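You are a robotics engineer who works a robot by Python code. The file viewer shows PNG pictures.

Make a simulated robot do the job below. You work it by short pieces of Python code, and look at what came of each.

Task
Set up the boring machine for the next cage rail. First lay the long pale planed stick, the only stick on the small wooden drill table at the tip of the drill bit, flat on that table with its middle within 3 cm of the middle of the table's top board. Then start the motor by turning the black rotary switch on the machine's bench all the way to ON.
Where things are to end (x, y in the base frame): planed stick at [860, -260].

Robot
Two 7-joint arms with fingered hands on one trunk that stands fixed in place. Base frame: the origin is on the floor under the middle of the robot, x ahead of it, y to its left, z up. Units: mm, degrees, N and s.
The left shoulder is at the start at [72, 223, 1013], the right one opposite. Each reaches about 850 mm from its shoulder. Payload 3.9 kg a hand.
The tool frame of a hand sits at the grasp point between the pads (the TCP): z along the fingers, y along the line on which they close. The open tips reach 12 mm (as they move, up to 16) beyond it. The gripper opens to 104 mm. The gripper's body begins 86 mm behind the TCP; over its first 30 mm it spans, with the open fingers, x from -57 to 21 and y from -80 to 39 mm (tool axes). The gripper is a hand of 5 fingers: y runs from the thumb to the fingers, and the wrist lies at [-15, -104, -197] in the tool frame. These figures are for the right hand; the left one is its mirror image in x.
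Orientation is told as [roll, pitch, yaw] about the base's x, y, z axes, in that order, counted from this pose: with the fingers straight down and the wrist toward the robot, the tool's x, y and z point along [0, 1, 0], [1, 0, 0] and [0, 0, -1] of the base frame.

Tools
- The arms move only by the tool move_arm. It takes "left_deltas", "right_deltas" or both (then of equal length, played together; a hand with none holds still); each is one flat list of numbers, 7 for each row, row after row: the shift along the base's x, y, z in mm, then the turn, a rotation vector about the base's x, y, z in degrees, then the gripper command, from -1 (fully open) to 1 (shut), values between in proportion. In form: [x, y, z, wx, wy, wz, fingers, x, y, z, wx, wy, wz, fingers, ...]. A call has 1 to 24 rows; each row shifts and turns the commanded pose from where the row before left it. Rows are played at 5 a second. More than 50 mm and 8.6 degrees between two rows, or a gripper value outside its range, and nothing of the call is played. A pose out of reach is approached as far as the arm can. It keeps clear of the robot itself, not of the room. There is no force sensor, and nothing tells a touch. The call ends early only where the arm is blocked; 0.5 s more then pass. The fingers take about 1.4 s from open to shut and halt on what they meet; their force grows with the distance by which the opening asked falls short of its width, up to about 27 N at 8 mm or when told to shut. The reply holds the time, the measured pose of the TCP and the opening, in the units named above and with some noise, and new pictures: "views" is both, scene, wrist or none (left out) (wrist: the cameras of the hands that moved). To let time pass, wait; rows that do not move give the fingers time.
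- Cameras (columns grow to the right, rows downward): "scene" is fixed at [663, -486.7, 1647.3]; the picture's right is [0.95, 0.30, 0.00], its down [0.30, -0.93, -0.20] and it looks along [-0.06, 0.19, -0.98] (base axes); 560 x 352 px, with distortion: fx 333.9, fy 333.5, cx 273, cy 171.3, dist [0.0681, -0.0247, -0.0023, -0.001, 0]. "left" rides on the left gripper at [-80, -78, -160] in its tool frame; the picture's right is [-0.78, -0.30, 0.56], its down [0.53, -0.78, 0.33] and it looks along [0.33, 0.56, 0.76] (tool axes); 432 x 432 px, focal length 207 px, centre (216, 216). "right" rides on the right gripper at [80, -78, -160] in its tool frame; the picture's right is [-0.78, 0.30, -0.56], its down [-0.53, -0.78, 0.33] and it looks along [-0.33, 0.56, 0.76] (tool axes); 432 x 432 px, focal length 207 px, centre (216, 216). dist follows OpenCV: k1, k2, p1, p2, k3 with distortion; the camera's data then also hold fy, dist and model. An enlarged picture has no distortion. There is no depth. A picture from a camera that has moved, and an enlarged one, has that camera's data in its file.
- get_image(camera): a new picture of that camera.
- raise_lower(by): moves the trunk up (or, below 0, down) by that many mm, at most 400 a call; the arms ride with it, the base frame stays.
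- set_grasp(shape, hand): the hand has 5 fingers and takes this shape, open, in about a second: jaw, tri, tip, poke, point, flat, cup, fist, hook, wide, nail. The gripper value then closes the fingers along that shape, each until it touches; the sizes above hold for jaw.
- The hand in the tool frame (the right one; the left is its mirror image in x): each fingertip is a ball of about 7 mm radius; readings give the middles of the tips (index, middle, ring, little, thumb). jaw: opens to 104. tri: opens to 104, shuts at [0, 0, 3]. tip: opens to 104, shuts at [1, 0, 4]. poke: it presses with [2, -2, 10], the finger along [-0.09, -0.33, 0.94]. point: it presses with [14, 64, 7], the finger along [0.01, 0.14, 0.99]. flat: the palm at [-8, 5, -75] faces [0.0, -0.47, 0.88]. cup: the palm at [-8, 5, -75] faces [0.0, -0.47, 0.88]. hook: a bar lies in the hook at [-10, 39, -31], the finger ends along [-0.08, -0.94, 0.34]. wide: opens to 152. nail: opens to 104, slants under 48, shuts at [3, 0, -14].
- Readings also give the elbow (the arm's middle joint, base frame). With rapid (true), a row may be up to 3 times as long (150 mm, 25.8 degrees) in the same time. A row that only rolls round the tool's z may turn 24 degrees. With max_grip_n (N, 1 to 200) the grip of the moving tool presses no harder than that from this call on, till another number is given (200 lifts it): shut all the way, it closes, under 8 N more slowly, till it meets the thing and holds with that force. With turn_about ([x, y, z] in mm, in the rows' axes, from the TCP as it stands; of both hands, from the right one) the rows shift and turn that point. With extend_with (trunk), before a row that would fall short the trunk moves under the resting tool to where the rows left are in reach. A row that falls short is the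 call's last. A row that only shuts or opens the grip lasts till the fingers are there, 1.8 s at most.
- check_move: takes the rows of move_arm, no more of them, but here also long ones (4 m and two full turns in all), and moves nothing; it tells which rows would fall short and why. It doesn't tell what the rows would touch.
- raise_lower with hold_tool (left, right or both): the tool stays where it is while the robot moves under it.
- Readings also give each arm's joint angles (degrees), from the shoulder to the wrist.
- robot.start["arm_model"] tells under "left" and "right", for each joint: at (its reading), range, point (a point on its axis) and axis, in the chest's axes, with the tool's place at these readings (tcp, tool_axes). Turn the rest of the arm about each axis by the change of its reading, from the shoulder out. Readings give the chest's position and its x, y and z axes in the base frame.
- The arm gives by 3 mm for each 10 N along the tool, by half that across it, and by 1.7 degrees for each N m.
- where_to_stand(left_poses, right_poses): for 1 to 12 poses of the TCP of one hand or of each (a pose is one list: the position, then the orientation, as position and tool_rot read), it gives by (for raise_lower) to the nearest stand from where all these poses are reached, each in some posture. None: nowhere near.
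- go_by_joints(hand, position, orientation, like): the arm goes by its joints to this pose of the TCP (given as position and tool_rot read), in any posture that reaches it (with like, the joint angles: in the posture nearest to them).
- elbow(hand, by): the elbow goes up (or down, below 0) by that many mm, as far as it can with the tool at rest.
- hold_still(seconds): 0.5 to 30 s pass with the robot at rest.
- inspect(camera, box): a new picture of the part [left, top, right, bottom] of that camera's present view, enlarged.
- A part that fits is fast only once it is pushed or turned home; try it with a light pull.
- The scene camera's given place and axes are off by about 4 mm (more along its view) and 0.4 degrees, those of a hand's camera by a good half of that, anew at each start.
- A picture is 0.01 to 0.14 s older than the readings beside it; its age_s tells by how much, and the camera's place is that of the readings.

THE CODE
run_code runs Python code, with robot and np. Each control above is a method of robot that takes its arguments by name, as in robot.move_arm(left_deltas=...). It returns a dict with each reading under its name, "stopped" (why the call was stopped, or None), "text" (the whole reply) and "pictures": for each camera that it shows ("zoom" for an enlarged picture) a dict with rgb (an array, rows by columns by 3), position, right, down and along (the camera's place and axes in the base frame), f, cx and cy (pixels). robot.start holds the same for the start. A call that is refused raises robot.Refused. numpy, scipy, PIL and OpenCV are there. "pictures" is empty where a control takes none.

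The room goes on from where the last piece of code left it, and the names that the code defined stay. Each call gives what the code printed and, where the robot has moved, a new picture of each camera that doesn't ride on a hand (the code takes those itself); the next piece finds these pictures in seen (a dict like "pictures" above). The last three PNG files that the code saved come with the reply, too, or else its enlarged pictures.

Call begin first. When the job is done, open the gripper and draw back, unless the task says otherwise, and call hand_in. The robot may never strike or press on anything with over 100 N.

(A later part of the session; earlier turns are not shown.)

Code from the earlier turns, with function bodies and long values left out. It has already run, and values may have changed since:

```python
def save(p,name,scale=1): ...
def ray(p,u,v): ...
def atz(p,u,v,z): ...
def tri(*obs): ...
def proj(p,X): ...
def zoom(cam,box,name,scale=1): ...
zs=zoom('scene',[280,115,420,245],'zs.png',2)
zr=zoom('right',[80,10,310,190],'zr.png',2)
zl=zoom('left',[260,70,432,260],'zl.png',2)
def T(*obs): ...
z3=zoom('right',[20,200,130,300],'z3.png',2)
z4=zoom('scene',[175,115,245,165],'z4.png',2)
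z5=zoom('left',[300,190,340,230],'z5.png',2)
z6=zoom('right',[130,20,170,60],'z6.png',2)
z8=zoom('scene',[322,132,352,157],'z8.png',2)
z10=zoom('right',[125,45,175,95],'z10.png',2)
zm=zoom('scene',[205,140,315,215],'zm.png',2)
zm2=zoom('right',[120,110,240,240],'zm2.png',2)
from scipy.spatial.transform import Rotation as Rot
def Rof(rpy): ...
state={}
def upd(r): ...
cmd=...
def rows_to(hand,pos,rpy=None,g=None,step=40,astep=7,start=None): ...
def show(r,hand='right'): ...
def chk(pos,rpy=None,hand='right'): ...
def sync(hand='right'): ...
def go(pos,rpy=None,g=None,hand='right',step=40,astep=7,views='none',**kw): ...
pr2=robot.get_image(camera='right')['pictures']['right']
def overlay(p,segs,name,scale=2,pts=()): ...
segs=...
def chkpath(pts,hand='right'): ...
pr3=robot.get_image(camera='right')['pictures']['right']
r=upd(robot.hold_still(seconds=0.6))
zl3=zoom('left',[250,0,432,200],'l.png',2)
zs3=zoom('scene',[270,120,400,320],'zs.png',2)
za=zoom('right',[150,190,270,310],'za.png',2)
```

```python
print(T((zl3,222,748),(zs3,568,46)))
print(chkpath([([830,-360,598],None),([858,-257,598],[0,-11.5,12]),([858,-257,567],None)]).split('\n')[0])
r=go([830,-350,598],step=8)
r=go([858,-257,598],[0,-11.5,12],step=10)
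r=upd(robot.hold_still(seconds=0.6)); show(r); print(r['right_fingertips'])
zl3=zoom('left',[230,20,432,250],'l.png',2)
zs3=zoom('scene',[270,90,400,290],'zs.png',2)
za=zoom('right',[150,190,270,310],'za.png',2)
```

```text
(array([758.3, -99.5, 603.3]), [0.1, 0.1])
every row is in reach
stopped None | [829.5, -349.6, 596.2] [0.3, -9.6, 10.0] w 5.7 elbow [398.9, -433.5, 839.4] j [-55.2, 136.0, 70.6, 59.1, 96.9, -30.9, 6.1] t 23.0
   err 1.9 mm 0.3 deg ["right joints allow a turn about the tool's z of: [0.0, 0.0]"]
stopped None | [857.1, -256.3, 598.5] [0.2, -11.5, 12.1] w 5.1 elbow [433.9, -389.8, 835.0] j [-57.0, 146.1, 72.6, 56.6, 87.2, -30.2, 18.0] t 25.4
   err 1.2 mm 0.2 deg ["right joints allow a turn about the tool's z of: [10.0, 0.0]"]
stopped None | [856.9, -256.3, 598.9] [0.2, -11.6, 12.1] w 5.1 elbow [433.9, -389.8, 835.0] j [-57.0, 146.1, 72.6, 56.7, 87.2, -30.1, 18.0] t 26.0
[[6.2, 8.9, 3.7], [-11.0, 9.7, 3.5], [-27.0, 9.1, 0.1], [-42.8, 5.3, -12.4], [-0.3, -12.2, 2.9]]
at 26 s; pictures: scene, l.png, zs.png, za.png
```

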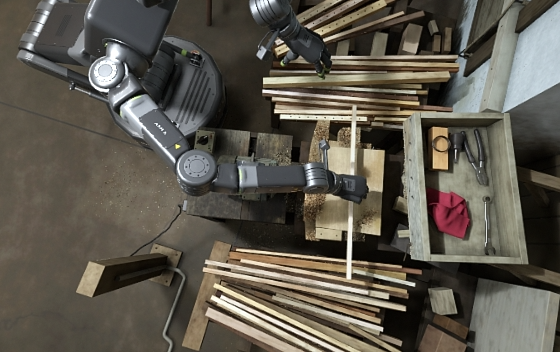

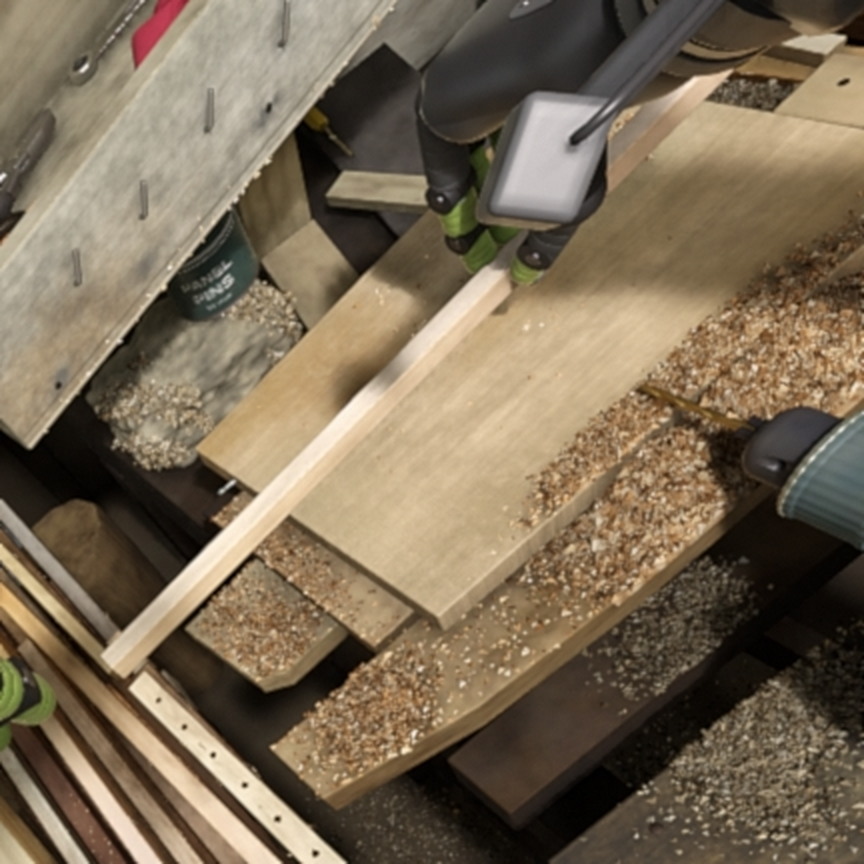

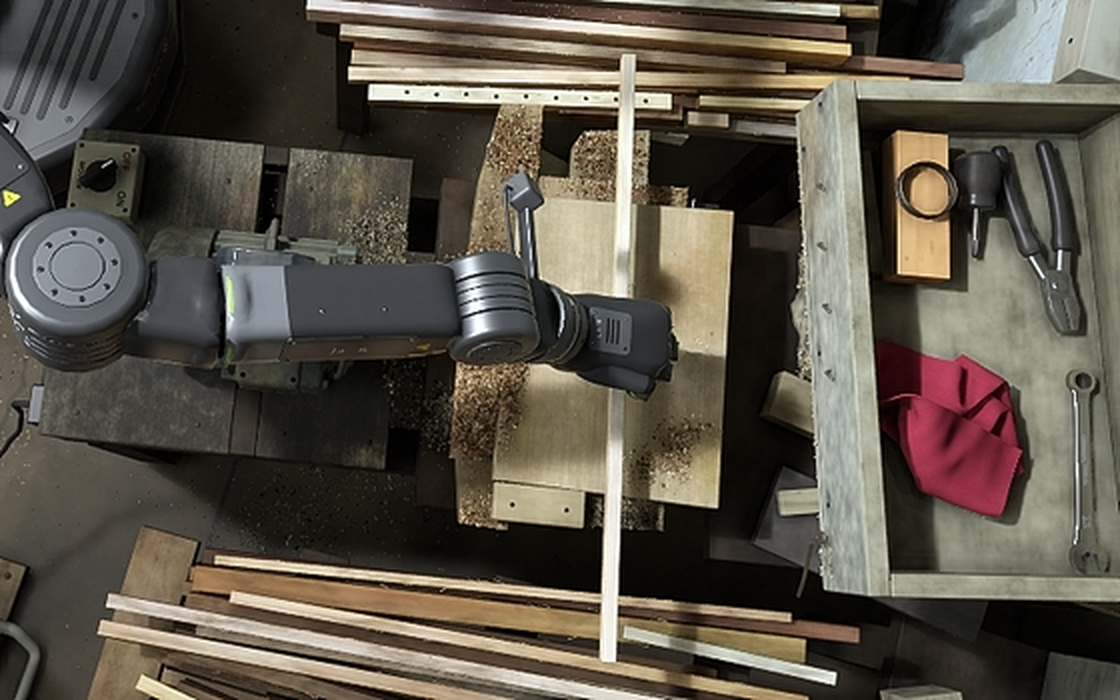

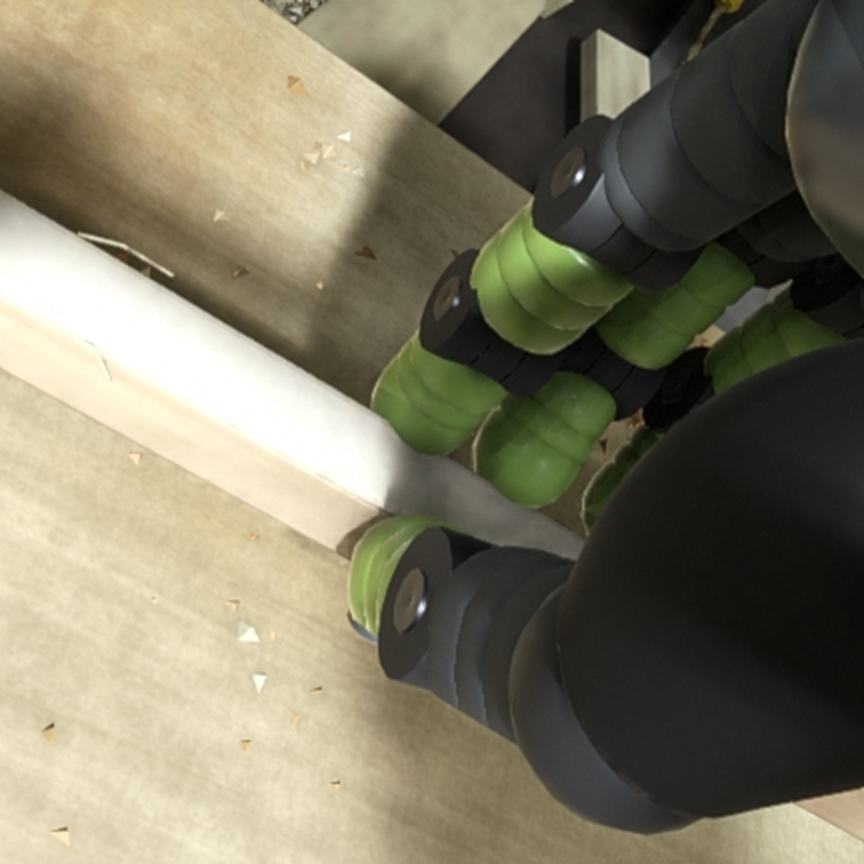

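```python
r=go([858,-257,578],[0,-11.5,11],step=7)
r=go([858,-257,568.3],step=3.5)
r=upd(robot.hold_still(seconds=0.5)); show(r); print(r['right_fingertips'])
zl3=zoom('left',[230,20,432,250],'l.png',2)
zs3=zoom('scene',[270,90,400,290],'zs.png',2)
za=zoom('right',[150,190,270,310],'za.png',2)
```

```text
stopped None | [858.5, -257.2, 577.9] [-0.1, -11.5, 11.3] w 5.1 elbow [433.5, -391.3, 813.2] j [-61.9, 146.3, 78.6, 55.6, 80.4, -31.1, 19.8] t 27.2
   err 0.5 mm 0.3 deg ["right joints allow a turn about the tool's z of: [10.0, 0.0]"]
stopped None | [856.8, -256.9, 569.1] [-0.1, -11.4, 11.3] w 5.1 elbow [434.7, -387.5, 796.5] j [-65.3, 146.1, 84.4, 55.4, 76.2, -32.7, 19.3] t 28.1
   err 1.4 mm 0.3 deg ["right joints allow a turn about the tool's z of: [0.0, 0.0]"]
stopped None | [856.6, -257.2, 569.1] [-0.1, -11.4, 11.3] w 5.1 elbow [434.7, -387.5, 796.5] j [-65.3, 146.1, 84.3, 55.4, 76.3, -32.6, 19.3] t 28.6
[[6.2, 8.9, 3.7], [-11.0, 9.7, 3.5], [-28.5, 8.1, -0.9], [-42.8, 5.3, -12.4], [-0.3, -12.2, 2.9]]
at 29 s; pictures: scene, l.png, zs.png, za.png
```

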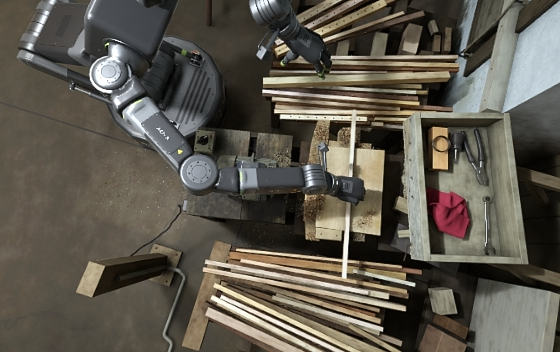

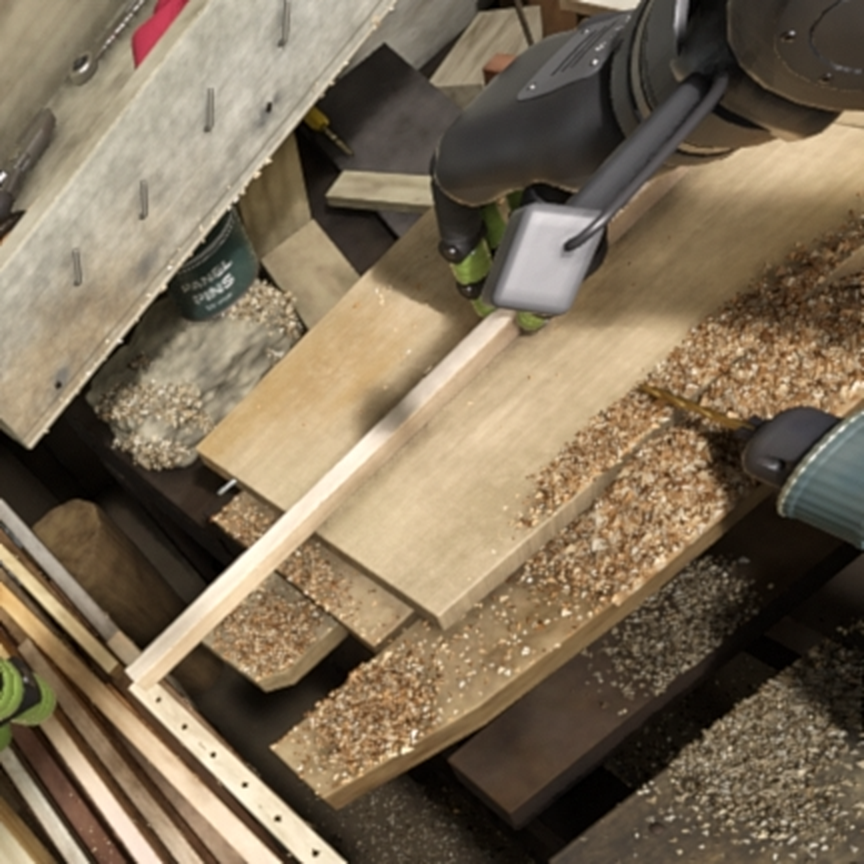

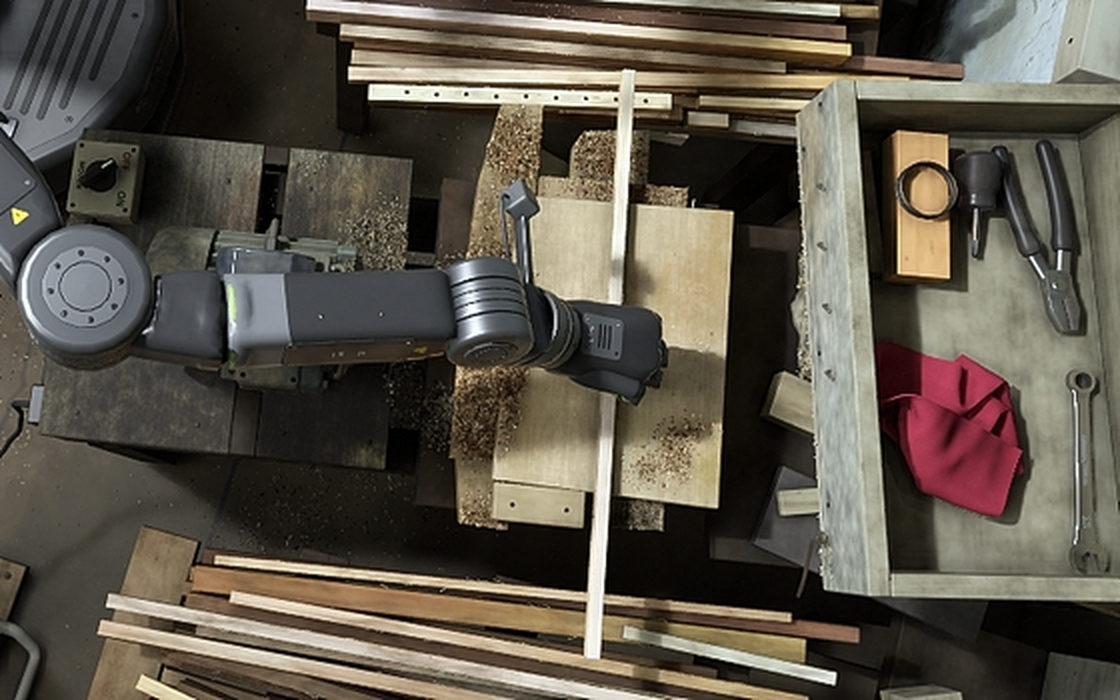

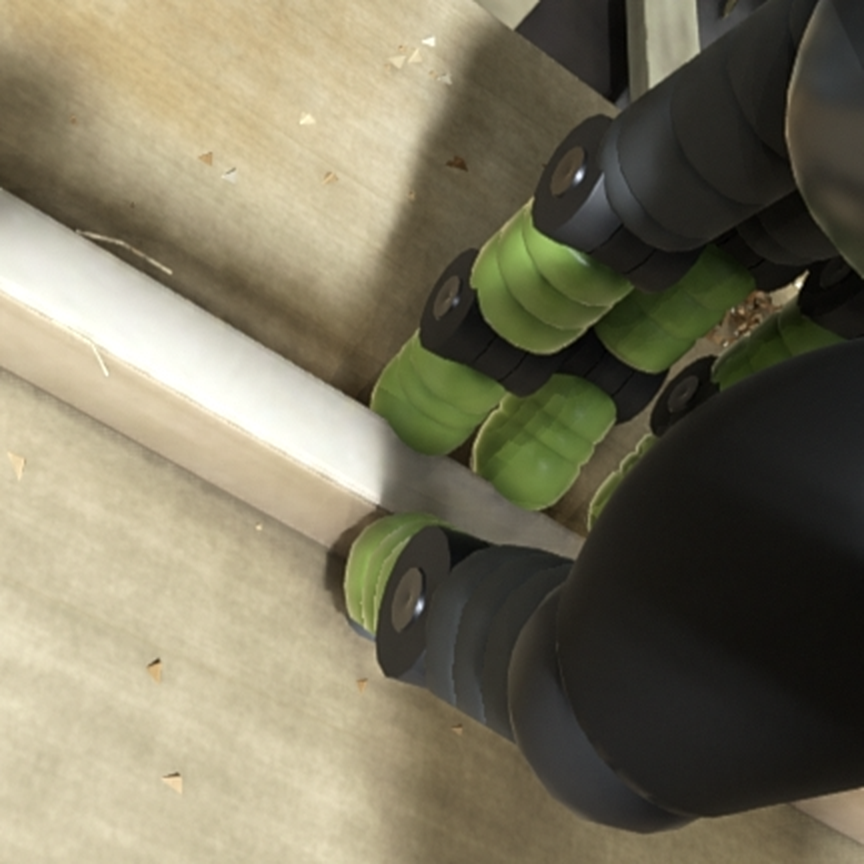

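```python
r=go([858,-257,567.3])
rows=[]
for g in (0.85,0.8,0.75,0.7,0.65,0.6,0.55,0.5,0.5,0.5): rows+= [0,0,0,0,0,0,g]
r=upd(robot.move_arm(right_deltas=rows,views='none')); cmd['right'][2]=0.5; show(r); print(r['right_fingertips'])
za=zoom('right',[150,190,270,310],'za.png',2)
r=go([856,-257,600],step=6)
r=go([825,-262,680],step=20)
zl3=zoom('left',[230,20,432,250],'l.png',2)
pr4=robot.get_image(camera='right')['pictures']['right']; save(pr4,'r.png',2)
```

```text
stopped None | [856.8, -257.2, 568.9] [-0.1, -11.4, 11.3] w 5.1 elbow [434.7, -387.5, 796.5] j [-65.3, 146.2, 84.3, 55.2, 76.3, -32.6, 19.2] t 29.0
   err 2.0 mm 0.3 deg ["right joints allow a turn about the tool's z of: [10.0, 0.0]"]
stopped None | [857.4, -258.2, 567.6] [0.0, -11.5, 11.2] w 24.9 elbow [433.4, -390.1, 795.8] j [-65.5, 146.2, 84.4, 55.1, 76.4, -32.4, 19.1] t 32.0
[[6.3, 19.9, 3.9], [-11.2, 19.7, 3.3], [-27.2, 19.7, 0.0], [-42.3, 21.5, -11.2], [-0.1, -21.0, 2.8]]
stopped None | [854.7, -256.6, 599.8] [0.0, -11.5, 11.2] w 25.3 elbow [430.6, -394.2, 824.5] j [-59.3, 145.0, 78.2, 58.1, 80.4, -33.1, 20.9] t 33.7
   err 1.4 mm 0.2 deg ["right joints allow a turn about the tool's z of: [10.0, 0.0]"]
stopped None | [825.3, -261.8, 680.3] [0.0, -11.5, 11.2] w 25.3 elbow [406.4, -425.1, 870.3] j [-49.4, 138.7, 77.4, 69.8, 80.4, -41.2, 25.1] t 35.2
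   err 0.5 mm 0.2 deg ["right joints allow a turn about the tool's z of: [40.0, -40.0]"]
at 35 s; pictures: scene, za.png, l.png, r.png
```

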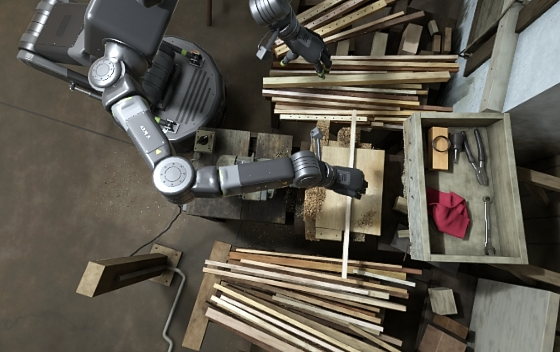

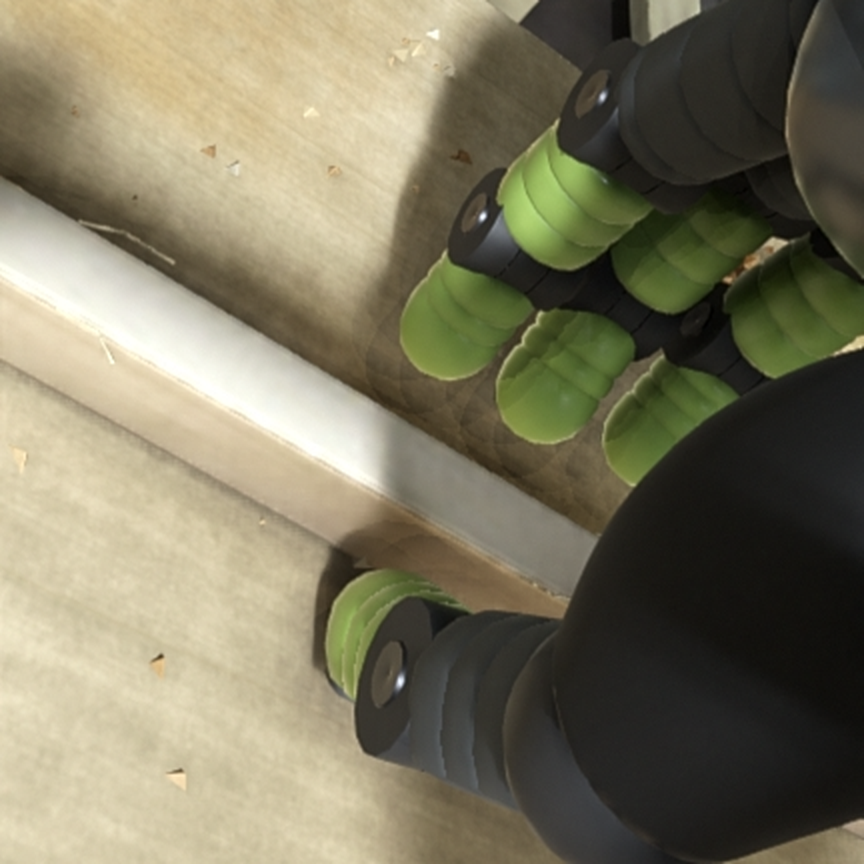

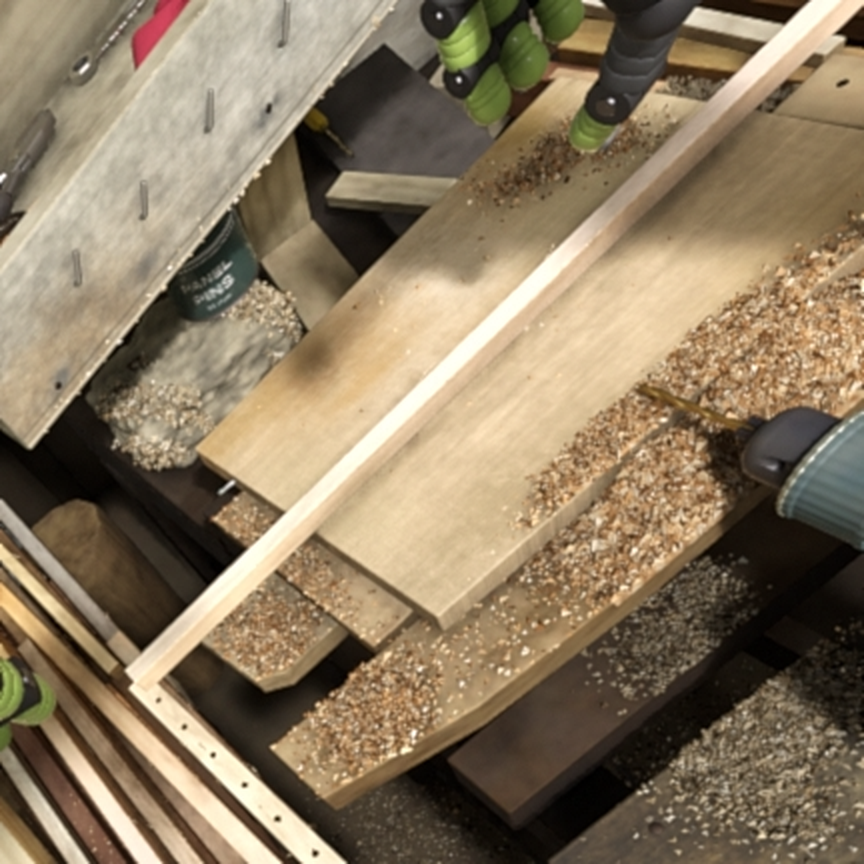

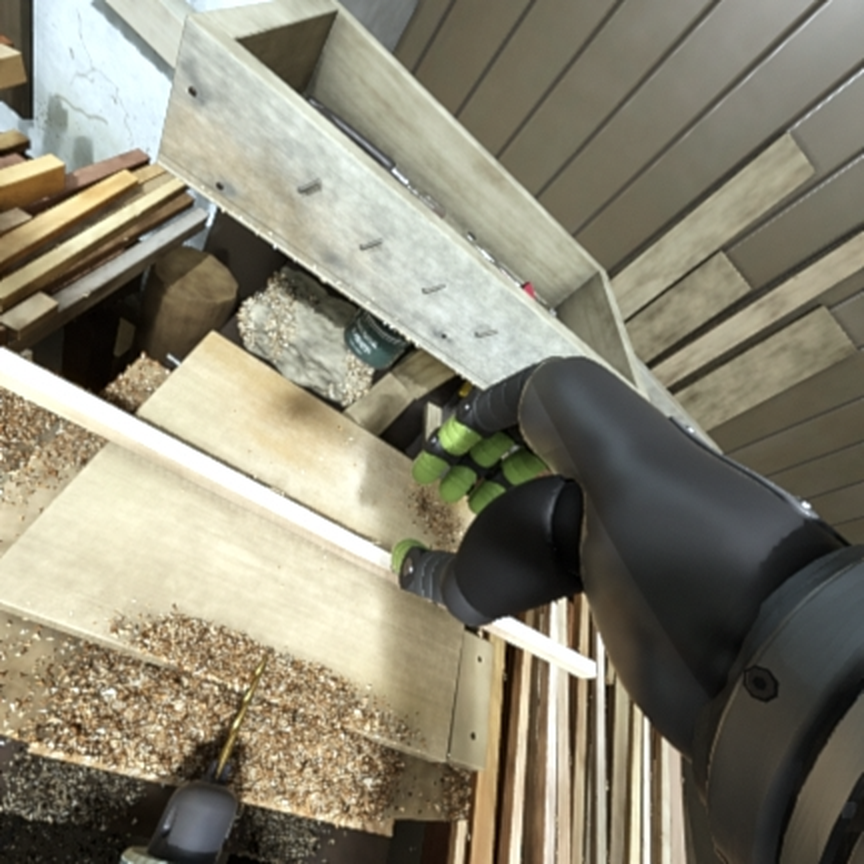

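```python
r=go([760,-290,790],step=30)
r=go([600,-380,830],[0,-10,10],step=35)
za=zoom('scene',[335,100,375,130],'za.png',2)
zb=zoom('scene',[325,258,365,288],'zb.png',2)
pr5=robot.get_image(camera='right')['pictures']['right']; save(pr5,'r.png',2)
K=[335.7,-239.6,554]
for nm,ys in [('A',(-38,-68,-98,-128)),('B',(142,112,82,52)),('C',(52,22,-8,-38))]:
    P=[K+[0,0,y] for y in ys]
    print(nm,'right',robot.where_to_stand(right_poses=P)['text'],'left',robot.where_to_stand(left_poses=P)['text'])
```

```text
stopped None | [760.5, -287.7, 792.6] [0.0, -11.5, 11.2] w 25.3 elbow [353.5, -465.2, 909.2] j [-37.3, 128.7, 80.7, 82.6, 84.1, -54.6, 24.5] t 36.7
   err 3.5 mm 0.2 deg ["right joints allow a turn about the tool's z of: [70.0, -70.0]"]
stopped None | [596.6, -379.0, 828.8] [0.3, -10.3, 10.0] w 25.3 elbow [218.6, -540.5, 877.4] j [-24.7, 100.7, 83.7, 107.5, 89.2, -70.2, 20.5] t 38.4
   err 3.7 mm 0.4 deg ["right joints allow a turn about the tool's z of: [150.0, -140.0]"]
A right by: 200.0 left by: 0.0
B right by: 100.0 left by: None
C right by: 100.0 left by: None
at 38 s; pictures: scene, za.png, zb.png, r.png
```

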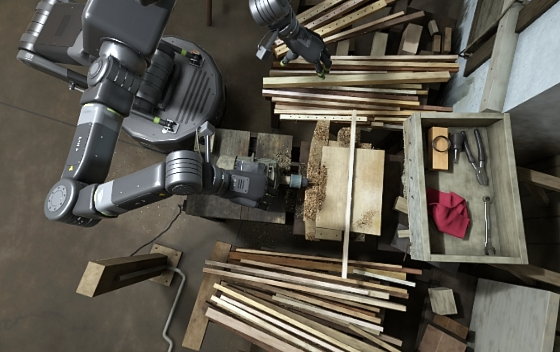

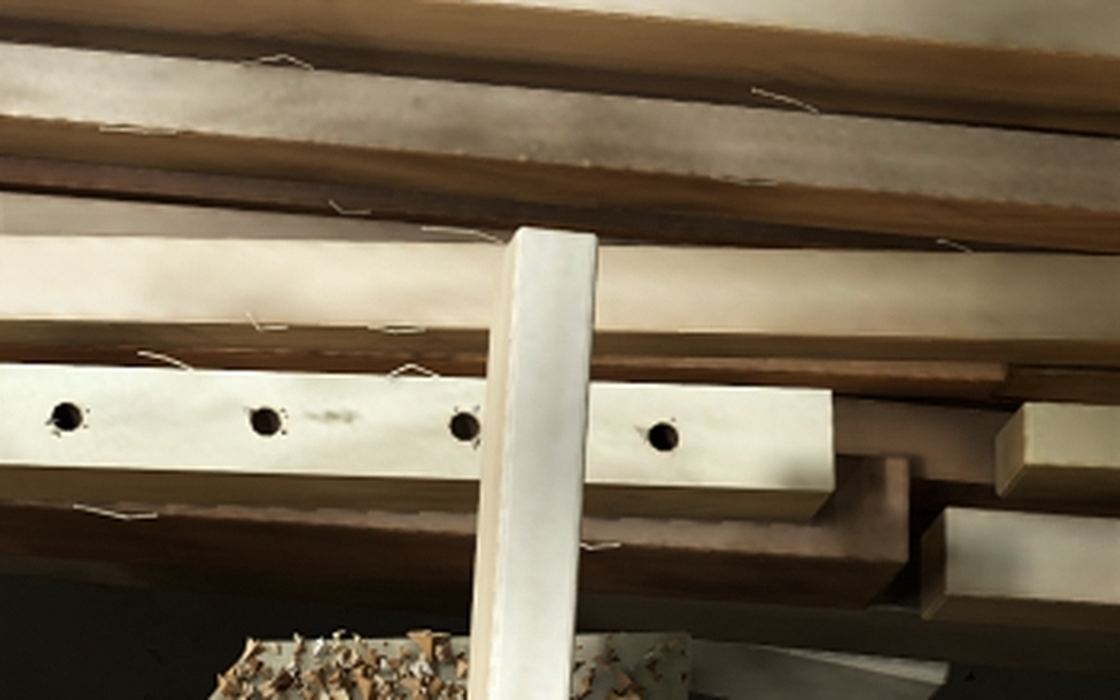

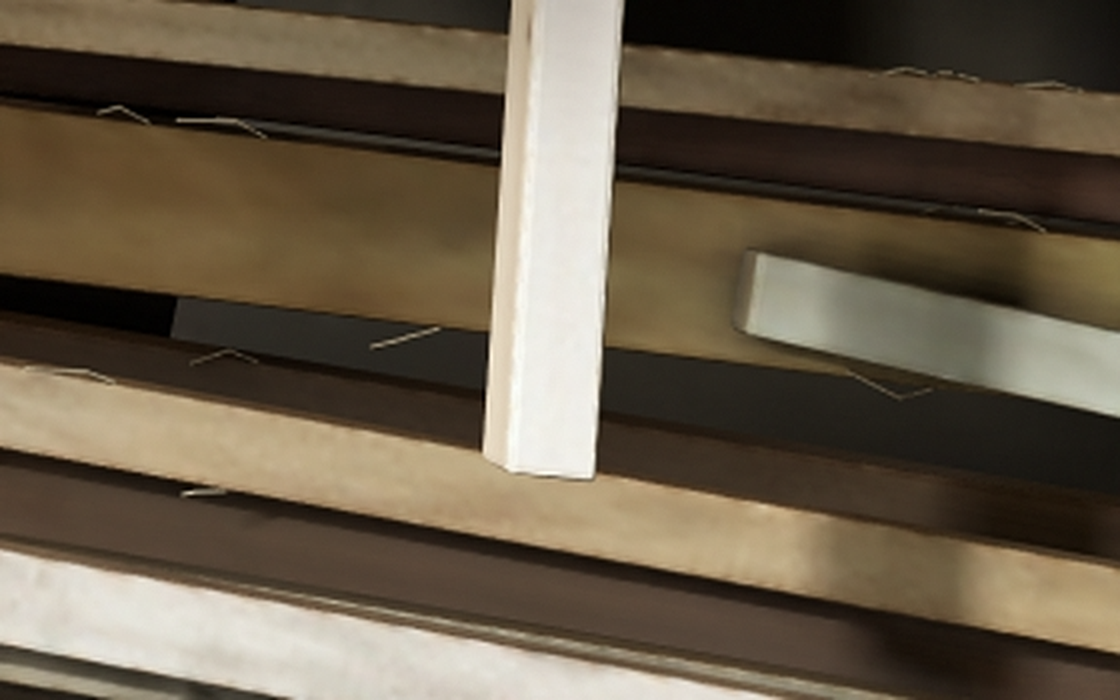

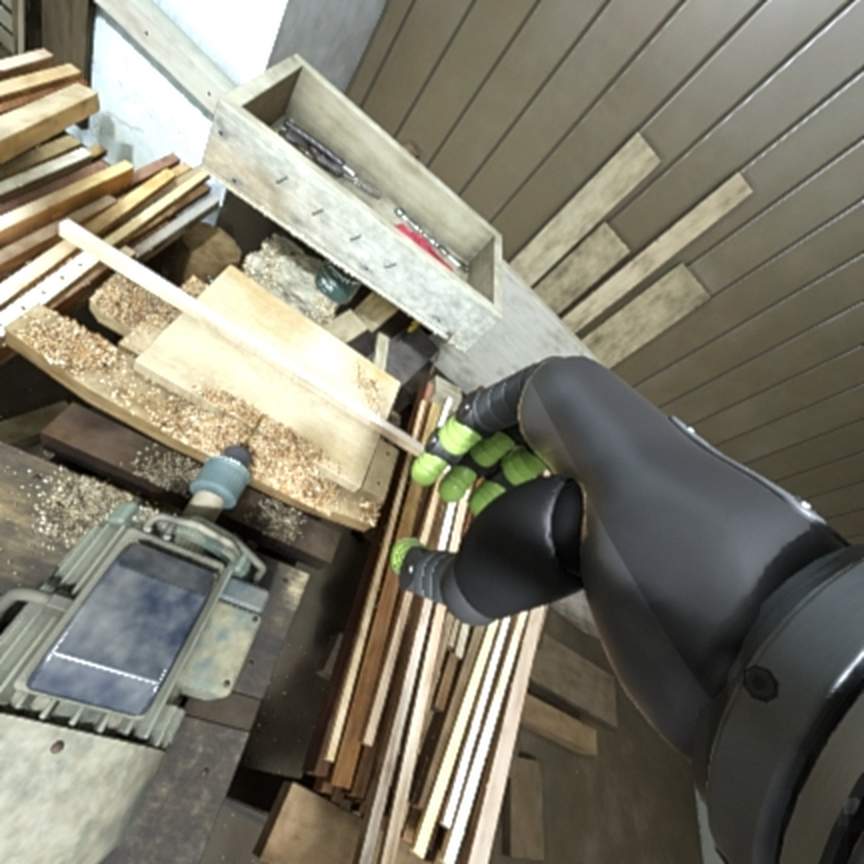

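```python
a=atz(za,559/2,231/2,570); b=atz(zb,552/2,475/2,570); print(a.round(1),b.round(1),'mid',((a+b)/2).round(1),'len',np.linalg.norm(a-b))
cs=[atz(zs,746/2,190/2,555.5),atz(zs,723/2,646/2,555.5),atz(zs,415/2,167/2,555.5),atz(zs,378/2,602/2,555.5)]
print('board mid (same camera)',np.mean(cs,0).round(1))
r=go([560,-500,830],[0,-10,0],g=-1,step=35)
r=upd(robot.raise_lower(by=100)); print(r['text']); sync(); sync('left')
K=np.array([335.7,-239.6,554])
print('left A',chkpath([(K+[0,0,150],[0,0,-38]),(K,None),(K,[0,0,-133])],'left'))
print('right B',chkpath([(K+[0,0,180],[0,0,70]),(K+[0,0,150],[0,0,142]),(K,None),(K,[0,0,47])]))
print('right A',chkpath([(K+[0,0,150],[0,0,-38]),(K,None),(K,[0,0,-133])]))
```

```text
[797.1  10.4 570. ] [ 907.9 -530.6  570. ] mid [ 852.5 -260.1  570. ] len 552.2186887412162
board mid (same camera) [ 856.1 -252.3  555.5]
stopped None | [556.5, -499.0, 831.1] [0.3, -10.2, 0.1] w 95.9 elbow [167.2, -550.7, 842.1] j [-19.0, 89.7, 83.1, 101.1, 87.7, -76.7, 11.1] t 39.7
   err 3.8 mm 0.4 deg ["right joints allow a turn about the tool's z of: [180.0, -100.0]"]
time_s: 41.6
left_position: [606.0, -10.1, 869.7]
left_tool_rot: [0.1, 0.2, 0.0]
left_width: 103.6
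left_shape: jaw
left_fingertips: [[-5.7, 57.5, 2.7], [10.9, 59.4, 3.7], [27.8, 60.8, 0.3], [43.5, 56.7, -18.8], [-0.2, -58.6, 2.4]]
left_joint angles: [89.6, 3.4, -46.8, 90.9, 29.7, -112.1, 51.9]
left_elbow: [411.2, 225.6, 879.2]
right_position: [560.6, -500.4, 928.6]
right_tool_rot: [0.1, -10.1, 0.2]
right_width: 96.1
right_shape: jaw
right_fingertips: [[6.2, 53.7, 4.6], [-10.9, 58.6, 4.2], [-26.5, 58.5, 1.2], [-42.8, 57.5, -19.6], [-0.1, -59.0, 1.3]]
right_joint angles: [-1.8, 99.9, 35.3, 94.0, 92.3, -59.0, 11.1]
right_elbow: [130.4, -545.2, 1023.8]
trunk travel left (down, up): [-102.0, 289.0]
chest position: [58.8, -3.6, 975.9]
chest axes: [[0.9559, 0.0007, -0.2938], [0.0, 1.0, 0.0026], [0.2938, -0.0025, 0.9559]]
left A every row is in reach
left fingertips at the last pose, as now bent (base frame): [[289.0, -276.0, 554.0], [301.0, -288.0, 553.0], [313.0, -301.0, 557.0], [326.0, -309.0, 576.0], [373.0, -195.0, 555.0]]
right B every row is in reach
right fingertips at the last pose, as now bent (base frame): [[366.0, -195.0, 552.0], [382.0, -203.0, 552.0], [394.0, -214.0, 555.0], [404.0, -226.0, 575.0], [293.0, -281.0, 555.0]]
right A right hand would fall short: row 5, 6, 7, 8, 9, 10, 11, 12, 13, 14, 15, 16, 17 (row 5: joint 4 at its end (1 is at the shoulder); short by 48.0 mm and 5.0 degrees; another posture of the arm reaches the last pose; with extend_with the robot looks for a place from which the rows are in reach)
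right fingertips at the last pose, as now bent (base frame): [[301.0, -282.0, 552.0], [285.0, -274.0, 552.0], [274.0, -263.0, 555.0], [263.0, -250.0, 575.0], [374.0, -195.0, 555.0]]
at 42 s; pictures: scene
```

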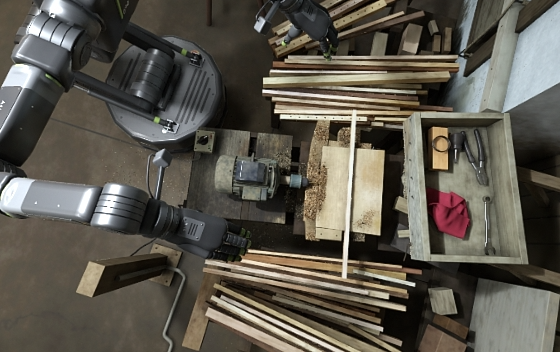

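```python
r=go([430,-330,800],[0,0,70],g=0.4,step=35)
r=go([336,-240,690],[0,0,142],step=30)
r=upd(robot.hold_still(seconds=0.6)); show(r); print(r['right_fingertips'])
pr6=robot.get_image(camera='right')['pictures']['right']; save(pr6,'r.png',2)
u,v=proj(pr6,[335.7,-239.6,545]); print(u,v)
zk=zoom('right',[int(u-40),int(v-40),int(u+40),int(v+40)],'zk.png',2)
```

```text
stopped None | [426.5, -327.8, 802.6] [-0.2, -0.1, 69.9] w 31.8 elbow [124.2, -547.5, 987.3] j [-6.7, 94.5, 27.7, 115.0, 122.0, -65.2, -48.5] t 46.7
   err 4.9 mm 0.2 deg ["right joints allow a turn about the tool's z of: [190.0, -150.0]"]
stopped None | [335.3, -239.2, 691.8] [-0.1, -0.2, 141.7] w 31.8 elbow [260.4, -493.9, 1051.6] j [-41.3, 123.1, 35.0, 120.8, 133.8, -63.0, -108.1] t 49.8
   err 2.1 mm 0.4 deg ["right joints allow a turn about the tool's z of: [80.0, -130.0]"]
stopped None | [335.3, -239.3, 691.9] [-0.1, -0.2, 141.7] w 31.8 elbow [260.4, -493.9, 1051.6] j [-41.3, 123.1, 35.0, 120.8, 133.8, -63.0, -108.1] t 50.4
[[5.4, 22.8, 3.7], [-10.8, 22.1, 2.7], [-27.0, 23.5, 0.7], [-43.0, 24.8, -11.8], [-0.6, -22.6, 2.8]]
156.85616044712216 274.4542636558558
at 50 s; pictures: scene, r.png, zk.png
```

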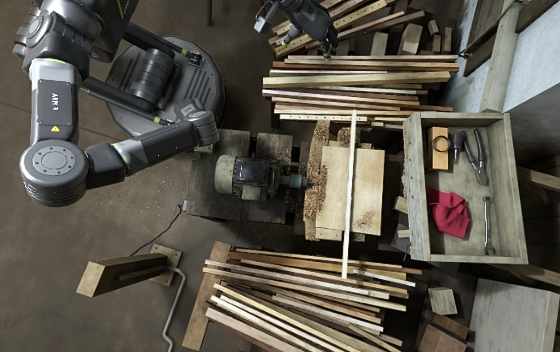

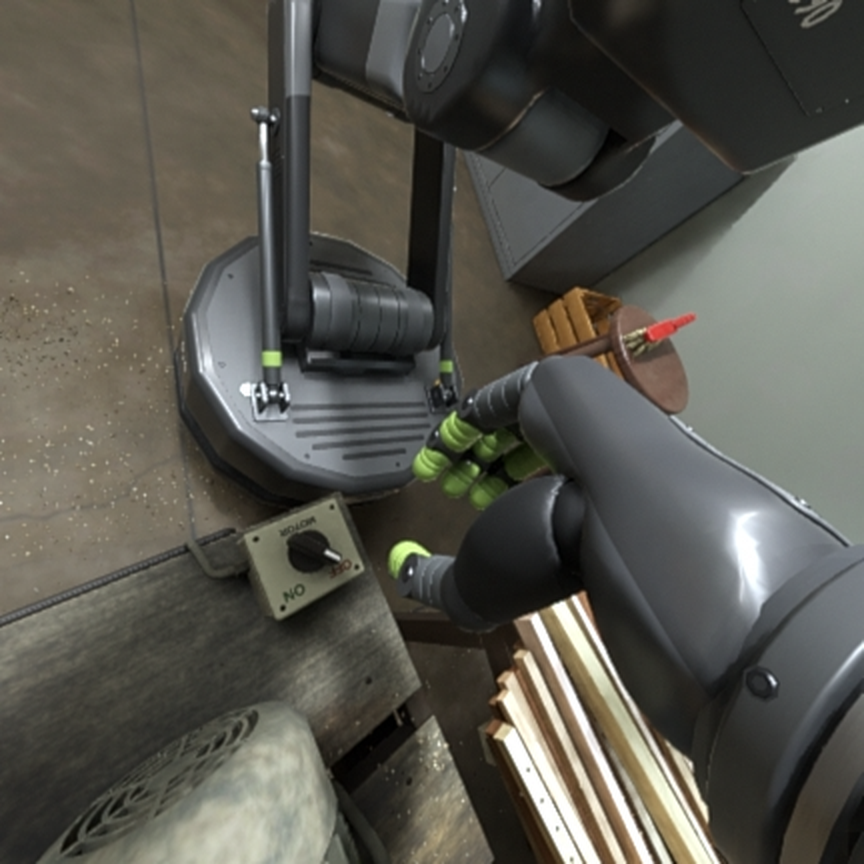

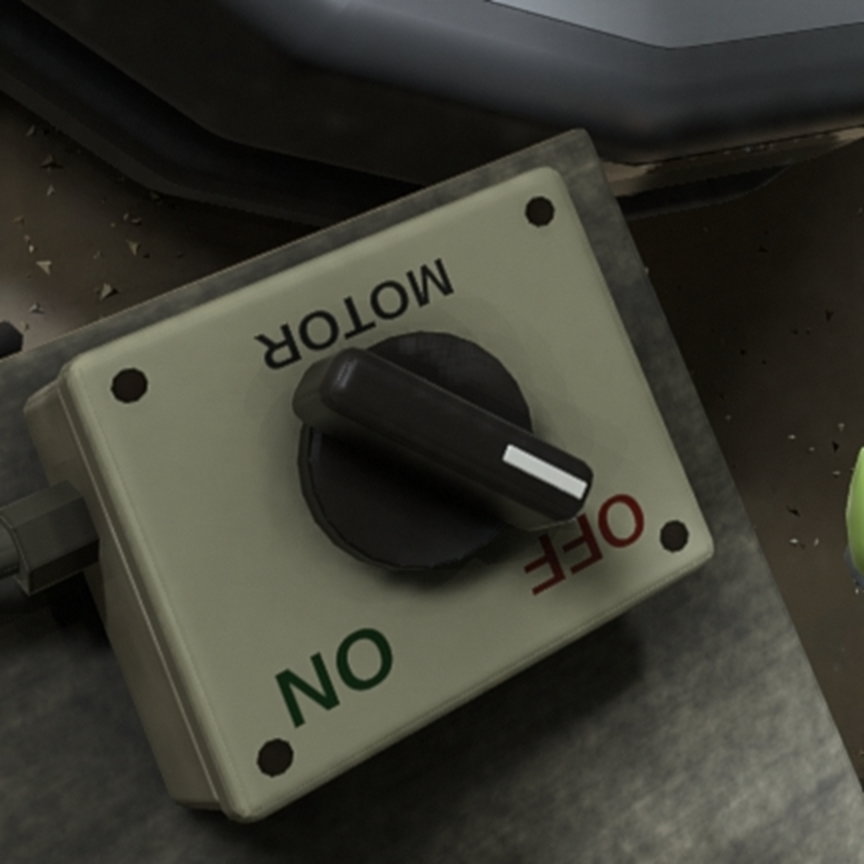

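```python
S={}
for n,a,b,c in [('s1',(302,209),(599,251),(674,536)),('s2',(654,317),(565,490),(275,757)),('s3',(546,569),(356,469),(129,385)),('s4',(153,477),(393,231),(540,211)),('mark tip',(387,280),(513,293),(584,491)),('mark in',(410,343),(474,318),(506,452)),('tail',(458,472),(391,374),(344,370))]:
    S[n]=T((z3,*a),(z4,*b),(zk,*c)); print(n,S[n],T((z3,*a),(zk,*c)))
print('plate centre',np.mean([S[k][0] for k in('s1','s2','s3','s4')],0))
d=S['mark tip'][0]-S['tail'][0]; print('bar angle',np.degrees(np.arctan2(d[1],d[0])))
for z in(555,557):
    P=[atz(zk,u/2,v/2,z) for u,v in[(584,491),(506,452),(344,370),(330,388),(358,352),(592,472),(575,512)]]; print(z,np.round(P,1)[:,:2].tolist())
# disc
for z in (538,541):
    P=np.array([atz(zk,u/2,v/2,z) for u,v in[(420,332),(490,355),(528,405),(308,460),(335,530),(400,566),(450,560)]])
    A=np.c_[2*P[:,:2],np.ones(len(P))]; s=np.linalg.lstsq(A,(P[:,:2]**2).sum(1),rcond=None)[0]; print(z,s[:2],np.sqrt(s[2]+s[:2]@s[:2]))
    P=np.array([atz(z3,u/2,v/2,z) for u,v in[(316,400),(330,355),(335,450),(400,477),(470,318),(510,350),(522,390),(505,435)]])
    A=np.c_[2*P[:,:2],np.ones(len(P))]; s=np.linalg.lstsq(A,(P[:,:2]**2).sum(1),rcond=None)[0]; print(z,s[:2],np.sqrt(s[2]+s[:2]@s[:2]))
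```

```text
s1 (array([ 355.4, -204.4,  535.1]), [0.8, 0.9, 1.6]) (array([ 356.8, -202.2,  528.3]), [0.5, 0.5])
s2 (array([ 368. , -264.4,  535. ]), [1.0, 0.9, 1.7]) (array([ 369.7, -263.2,  527.9]), [0.7, 0.7])
s3 (array([ 317.7, -275. ,  534.9]), [0.9, 1.2, 1.9]) (array([ 318.5, -274. ,  527.3]), [0.5, 0.5])
s4 (array([ 305. , -214.9,  534.7]), [0.7, 1.1, 1.7]) (array([ 305.5, -213.1,  528.4]), [0.5, 0.5])
mark tip (array([ 345.5, -226.4,  558. ]), [1.0, 1.0, 1.9]) (array([ 346.9, -224.5,  551.3]), [0.7, 0.7])
mark in (array([ 338.2, -235.1,  556.3]), [0.8, 1.0, 1.8]) (array([ 339.3, -233.7,  550. ]), [0.7, 0.7])
tail (array([ 323.1, -253.7,  553.9]), [0.8, 1.0, 1.7]) (array([ 323.9, -252.6,  548.3]), [0.8, 0.8])
plate centre [ 336.525 -239.675  534.925]
bar angle 50.63068275763527
555 [[347.4, -225.5], [339.9, -235.1], [324.9, -254.2], [326.8, -256.3], [323.1, -252.0], [345.2, -223.8], [349.7, -227.3]]
557 [[347.4, -226.3], [340.0, -235.8], [325.1, -254.8], [326.9, -256.9], [323.2, -252.7], [345.2, -224.7], [349.7, -228.1]]
538 [ 336.22223882 -239.78076783] 15.662927300094047
538 [ 334.55887918 -239.4167672 ] 15.632031359667787
541 [ 336.3214526  -240.83448898] 15.513186121310543
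541 [ 333.95855071 -239.73766188] 15.499966887462696
at 50 s; pictures: none, as the robot has not moved
```

```python
K=np.array([336.0,-239.7,551.])
xt=Rof([0,0,141.5]).apply([0,1,0])
Pg=K+5*xt
r=go(Pg+[0,0,60],[0,0,141.5],step=25)
r=go(Pg+[0,0,20],step=10)
r=upd(robot.hold_still(seconds=0.5)); show(r)
zk2=zoom('right',[150,195,270,315],'zk.png',2)
print(chkpath([(Pg,None),(Pg,[0,0,45])]))
```

```text
stopped None | [330.3, -243.3, 610.6] [0.0, -0.2, 141.7] w 31.8 elbow [291.4, -479.3, 1013.3] j [-54.8, 126.4, 34.0, 115.9, 129.0, -53.3, -112.8] t 51.7
   err 2.6 mm 0.3 deg ["right joints allow a turn about the tool's z of: [110.0, -100.0]"]
stopped None | [330.7, -242.1, 572.4] [-0.1, -0.1, 141.7] w 31.8 elbow [307.2, -468.9, 994.3] j [-61.5, 129.2, 34.0, 111.8, 128.8, -49.0, -115.9] t 53.0
   err 3.0 mm 0.2 deg ["right joints allow a turn about the tool's z of: [130.0, -70.0]"]
stopped None | [329.8, -242.2, 572.1] [-0.1, -0.2, 141.2] w 31.8 elbow [306.3, -470.1, 993.9] j [-61.5, 129.0, 33.9, 111.8, 129.0, -48.8, -115.7] t 53.5
every row is in reach
right fingertips at the last pose, as now bent (base frame): [[343.0, -222.0, 548.0], [355.0, -234.0, 550.0], [367.0, -244.0, 553.0], [379.0, -255.0, 565.0], [314.0, -258.0, 549.0]]
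at 54 s; pictures: scene, zk.png
```

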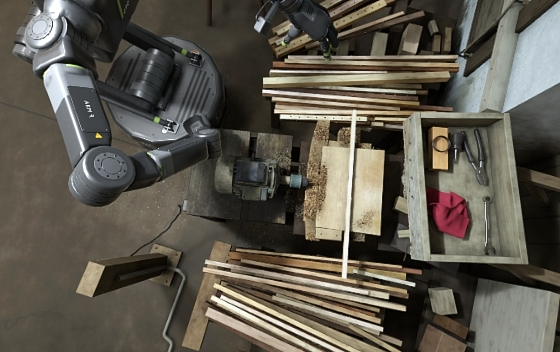

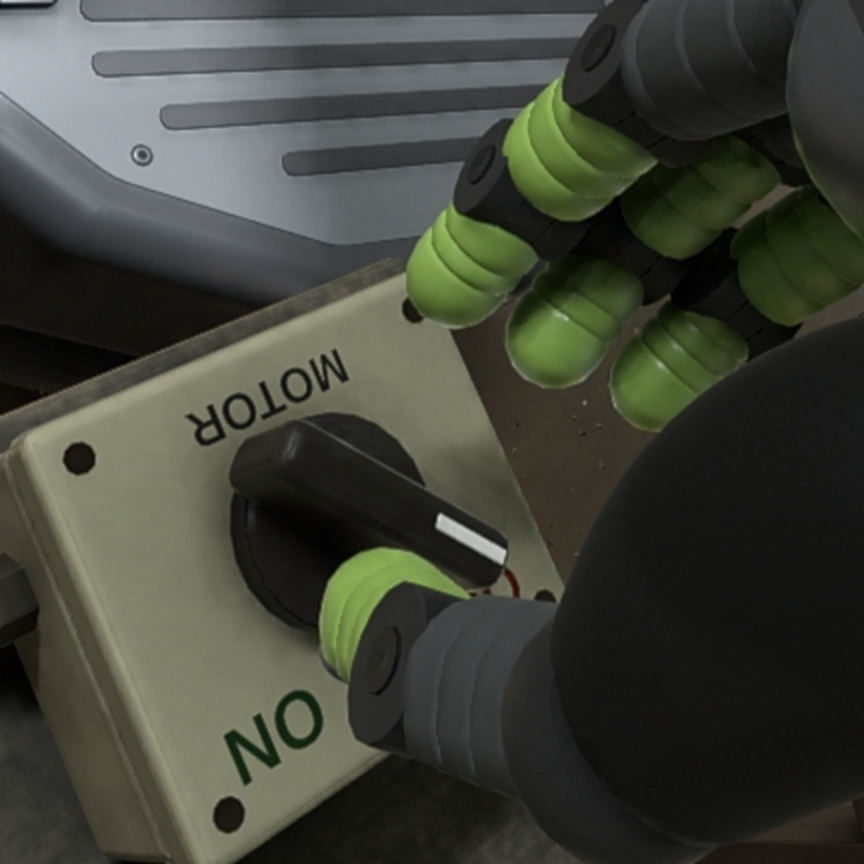

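```python
for n,a,b,c,d in [('s2',(654,317),(565,490),(275,757),(229,814)),('s3',(546,569),(356,469),(129,385),(79,458)),('mark tip',(387,280),(513,293),(584,491),(503,557)),('mark in',(410,343),(474,318),(506,452),(437,521))]:
    print(n,T((zk,*c),(zk2,*d)),T((z3,*a),(z4,*b),(zk,*c),(zk2,*d)),T((z3,*a),(zk2,*d)))
for z in(535,538):
    P=np.array([atz(zk2,u/2,v/2,z) for u,v in[(335,413),(390,432),(422,480),(240,520),(262,585),(310,622)]])
    A=np.c_[2*P[:,:2],np.ones(len(P))]; s=np.linalg.lstsq(A,(P[:,:2]**2).sum(1),rcond=None)[0]; print(z,s[:2],np.sqrt(s[2]+s[:2]@s[:2]))
```

```text
s2 (array([ 371. , -261.4,  522.3]), [0.4, 0.4]) (array([ 368.5, -264.7,  533.2]), [1.2, 1.8, 1.3, 2.1]) (array([ 370.3, -263.4,  525.7]), [0.6, 0.6])
s3 (array([ 318.2, -271.6,  519.1]), [0.1, 0.1]) (array([ 318. , -275. ,  531.8]), [0.8, 2.5, 1.3, 2.2]) (array([ 318.7, -274.2,  525.1]), [0.3, 0.3])
mark tip (array([ 347.6, -221.6,  545.7]), [0.2, 0.2]) (array([ 346. , -226. ,  554.6]), [0.8, 2.4, 1.5, 2.2]) (array([ 347.2, -224.5,  549.4]), [0.5, 0.5])
mark in (array([ 340. , -231.6,  546. ]), [0.3, 0.3]) (array([ 338.7, -234.9,  553.4]), [0.7, 2.4, 1.3, 2.1]) (array([ 339.7, -233.8,  548.6]), [0.7, 0.7])
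535 [ 336.06516487 -240.87730256] 15.850017354828728
538 [ 336.12845316 -242.63020099] 15.607415048377696
at 54 s; pictures: none, as the robot has not moved
```

```python
from scipy.optimize import least_squares
OB={'s1':[('r',z3,302,209),('s',z4,599,251),('r',zk,674,536)],
's2':[('r',z3,654,317),('s',z4,565,490),('r',zk,275,757),('r',zk2,229,814)],
's3':[('r',z3,546,569),('s',z4,356,469),('r',zk,129,385),('r',zk2,79,458)],
's4':[('r',z3,153,477),('s',z4,393,231),('r',zk,540,211)],
'mt':[('r',z3,387,280),('s',z4,513,293),('r',zk,584,491),('r',zk2,503,557)],
'mi':[('r',z3,410,343),('s',z4,474,318),('r',zk,506,452),('r',zk2,437,521)],
'c1':[('s',zs,746,190),('r',zr,330,113),('l',zl,143,450),('r',pr2,106,185),('r',pr4,214,331)],
'c2':[('s',zs,723,646),('r',zr,624,357),('l',zl,509,101),('r',pr2,421,404)],
'c3':[('l',z5,627,460),('r',z10,397,478),('s',z8,176,391)],
'e1':[('l',z5,73,371),('r',z6,250,565),('s',z8,576,125)],
'e2':[('l',z5,140,435),('r',z6,212,615),('s',z8,483,115)],
'e3':[('l',z5,170,479),('r',z6,176,747),('s',z8,458,156)],
'm1':[('s',zm,283,287),('r',zm2,482,503),('r',pr5,57,746)],
'b1':[('s',zm,292,663),('r',zm2,596,803),('r',pr5,206,771)]}
names=list(OB); ci={'r':0,'s':1,'l':2}
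X0=np.array([T(*[o[1:] for o in OB[n]])[0] for n in names])
def res(x):
    C=x[:18].reshape(3,6); X=x[18:].reshape(-1,3); out=[]
    for i,n in enumerate(names):
        for c,p,u,v in OB[n]:
            Rn=np.array([p['right'],p['down'],p['along']]).T; k=C[ci[c]]
            Rt=Rn@Rot.from_rotvec(k[3:],degrees=True).as_matrix(); d=Rt.T@(X[i]-p['position']-Rn@k[:3])
            e=np.array([d[0]/d[2]-(u/2-p['cx'])/p['f'],d[1]/d[2]-(v/2-p['cy'])/p['f']])
            sig=np.hypot(0.7/p['f'],0.4/d[2]) if c=='s' else np.sqrt((0.7/p['f'])**2+(0.4/d[2])**2+0.001**2)
            out+=list(e/sig)
    out+=list(C[0]/[1.5,1.5,2,.2,.2,.2])+list(C[1]/[3,3,5,.3,.3,.3])+list(C[2]/[1.5,1.5,2,.2,.2,.2])
    return np.array(out)
sol=least_squares(res,np.r_[np.zeros(18),X0.ravel()]); print(sol.x[:18].reshape(3,6).round(2),'rms',np.sqrt(np.mean(sol.fun**2)))
XX=sol.x[18:].reshape(-1,3); sd=np.sqrt(np.diag(np.linalg.inv(sol.jac.T@sol.jac)))[18:].reshape(-1,3)
for n,X,s in zip(names,XX,sd): print(n,X.round(1),s.round(1))
print(XX[:4].mean(0))
```

```text
[[ 0.36 -1.13  2.25 -0.14 -0.3  -0.11]
 [-0.92 -0.59  2.06 -0.04  0.22 -0.18]
 [-0.57 -1.5   2.51  0.09 -0.25 -0.06]] rms 0.5060925381988352
s1 [ 356.3 -202.3  527.6] [0.4 0.6 2.4]
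s2 [ 369.3 -263.1  526.7] [0.3 0.4 2.2]
s3 [ 318.2 -273.8  526.1] [0.3 0.4 2.4]
s4 [ 305.3 -213.   526.8] [0.4 0.6 2.6]
mt [ 346.4 -224.5  549.9] [0.3 0.5 2.1]
mi [ 339.  -233.5  548.7] [0.3 0.5 2.1]
c1 [934.5 -88.9 550.5] [1.6 1.2 2.5]
c2 [ 989.5 -366.7  550.1] [2.1 1.  2.5]
c3 [ 733.6 -137.   550.4] [1.  0.8 2.3]
e1 [769.4 -95.4 566.6] [1.1 1.  2.3]
e2 [758.3 -97.4 566.4] [1.1 0.9 2.3]
e3 [758.2 -97.8 551.8] [1.1 1.  2.3]
m1 [ 475.  -326.   623.9] [0.5 0.5 2. ]
b1 [ 500.6 -437.9  487.5] [0.6 0.6 2.5]
[ 337.29067641 -238.03943715  526.79060177]
at 54 s; pictures: none, as the robot has not moved
```

```python
K=np.array([337.3,-238.0,546.5]); Pg=K+5*xt
r=go(Pg+[1.5,-0.5,12],step=8)
r=go(Pg+[1,-0.5,0],step=5)
r=upd(robot.hold_still(seconds=0.5)); show(r); print('want',Pg)
zk3=zoom('right',[150,195,270,315],'zk.png',2)
```

```text
stopped None | [334.1, -240.6, 560.4] [-0.1, -0.2, 141.2] w 31.8 elbow [312.7, -463.4, 985.3] j [-64.0, 130.4, 34.8, 109.8, 129.3, -48.0, -116.5] t 54.3
   err 3.1 mm 0.4 deg ["right joints allow a turn about the tool's z of: [130.0, -50.0]"]
stopped None | [333.0, -240.5, 547.6] [-0.1, -0.2, 141.2] w 31.8 elbow [317.2, -459.9, 976.5] j [-66.3, 131.0, 35.2, 108.3, 129.2, -47.1, -117.5] t 55.3
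   err 3.1 mm 0.4 deg ["right joints allow a turn about the tool's z of: [130.0, -40.0]"]
stopped None | [332.9, -240.4, 547.6] [-0.1, -0.2, 141.2] w 31.8 elbow [317.2, -459.9, 976.5] j [-66.3, 131.0, 35.2, 108.3, 129.2, -47.0, -117.4] t 55.8
want [ 334.18742682 -241.91304078  546.5       ]
at 56 s; pictures: scene, zk.png
```

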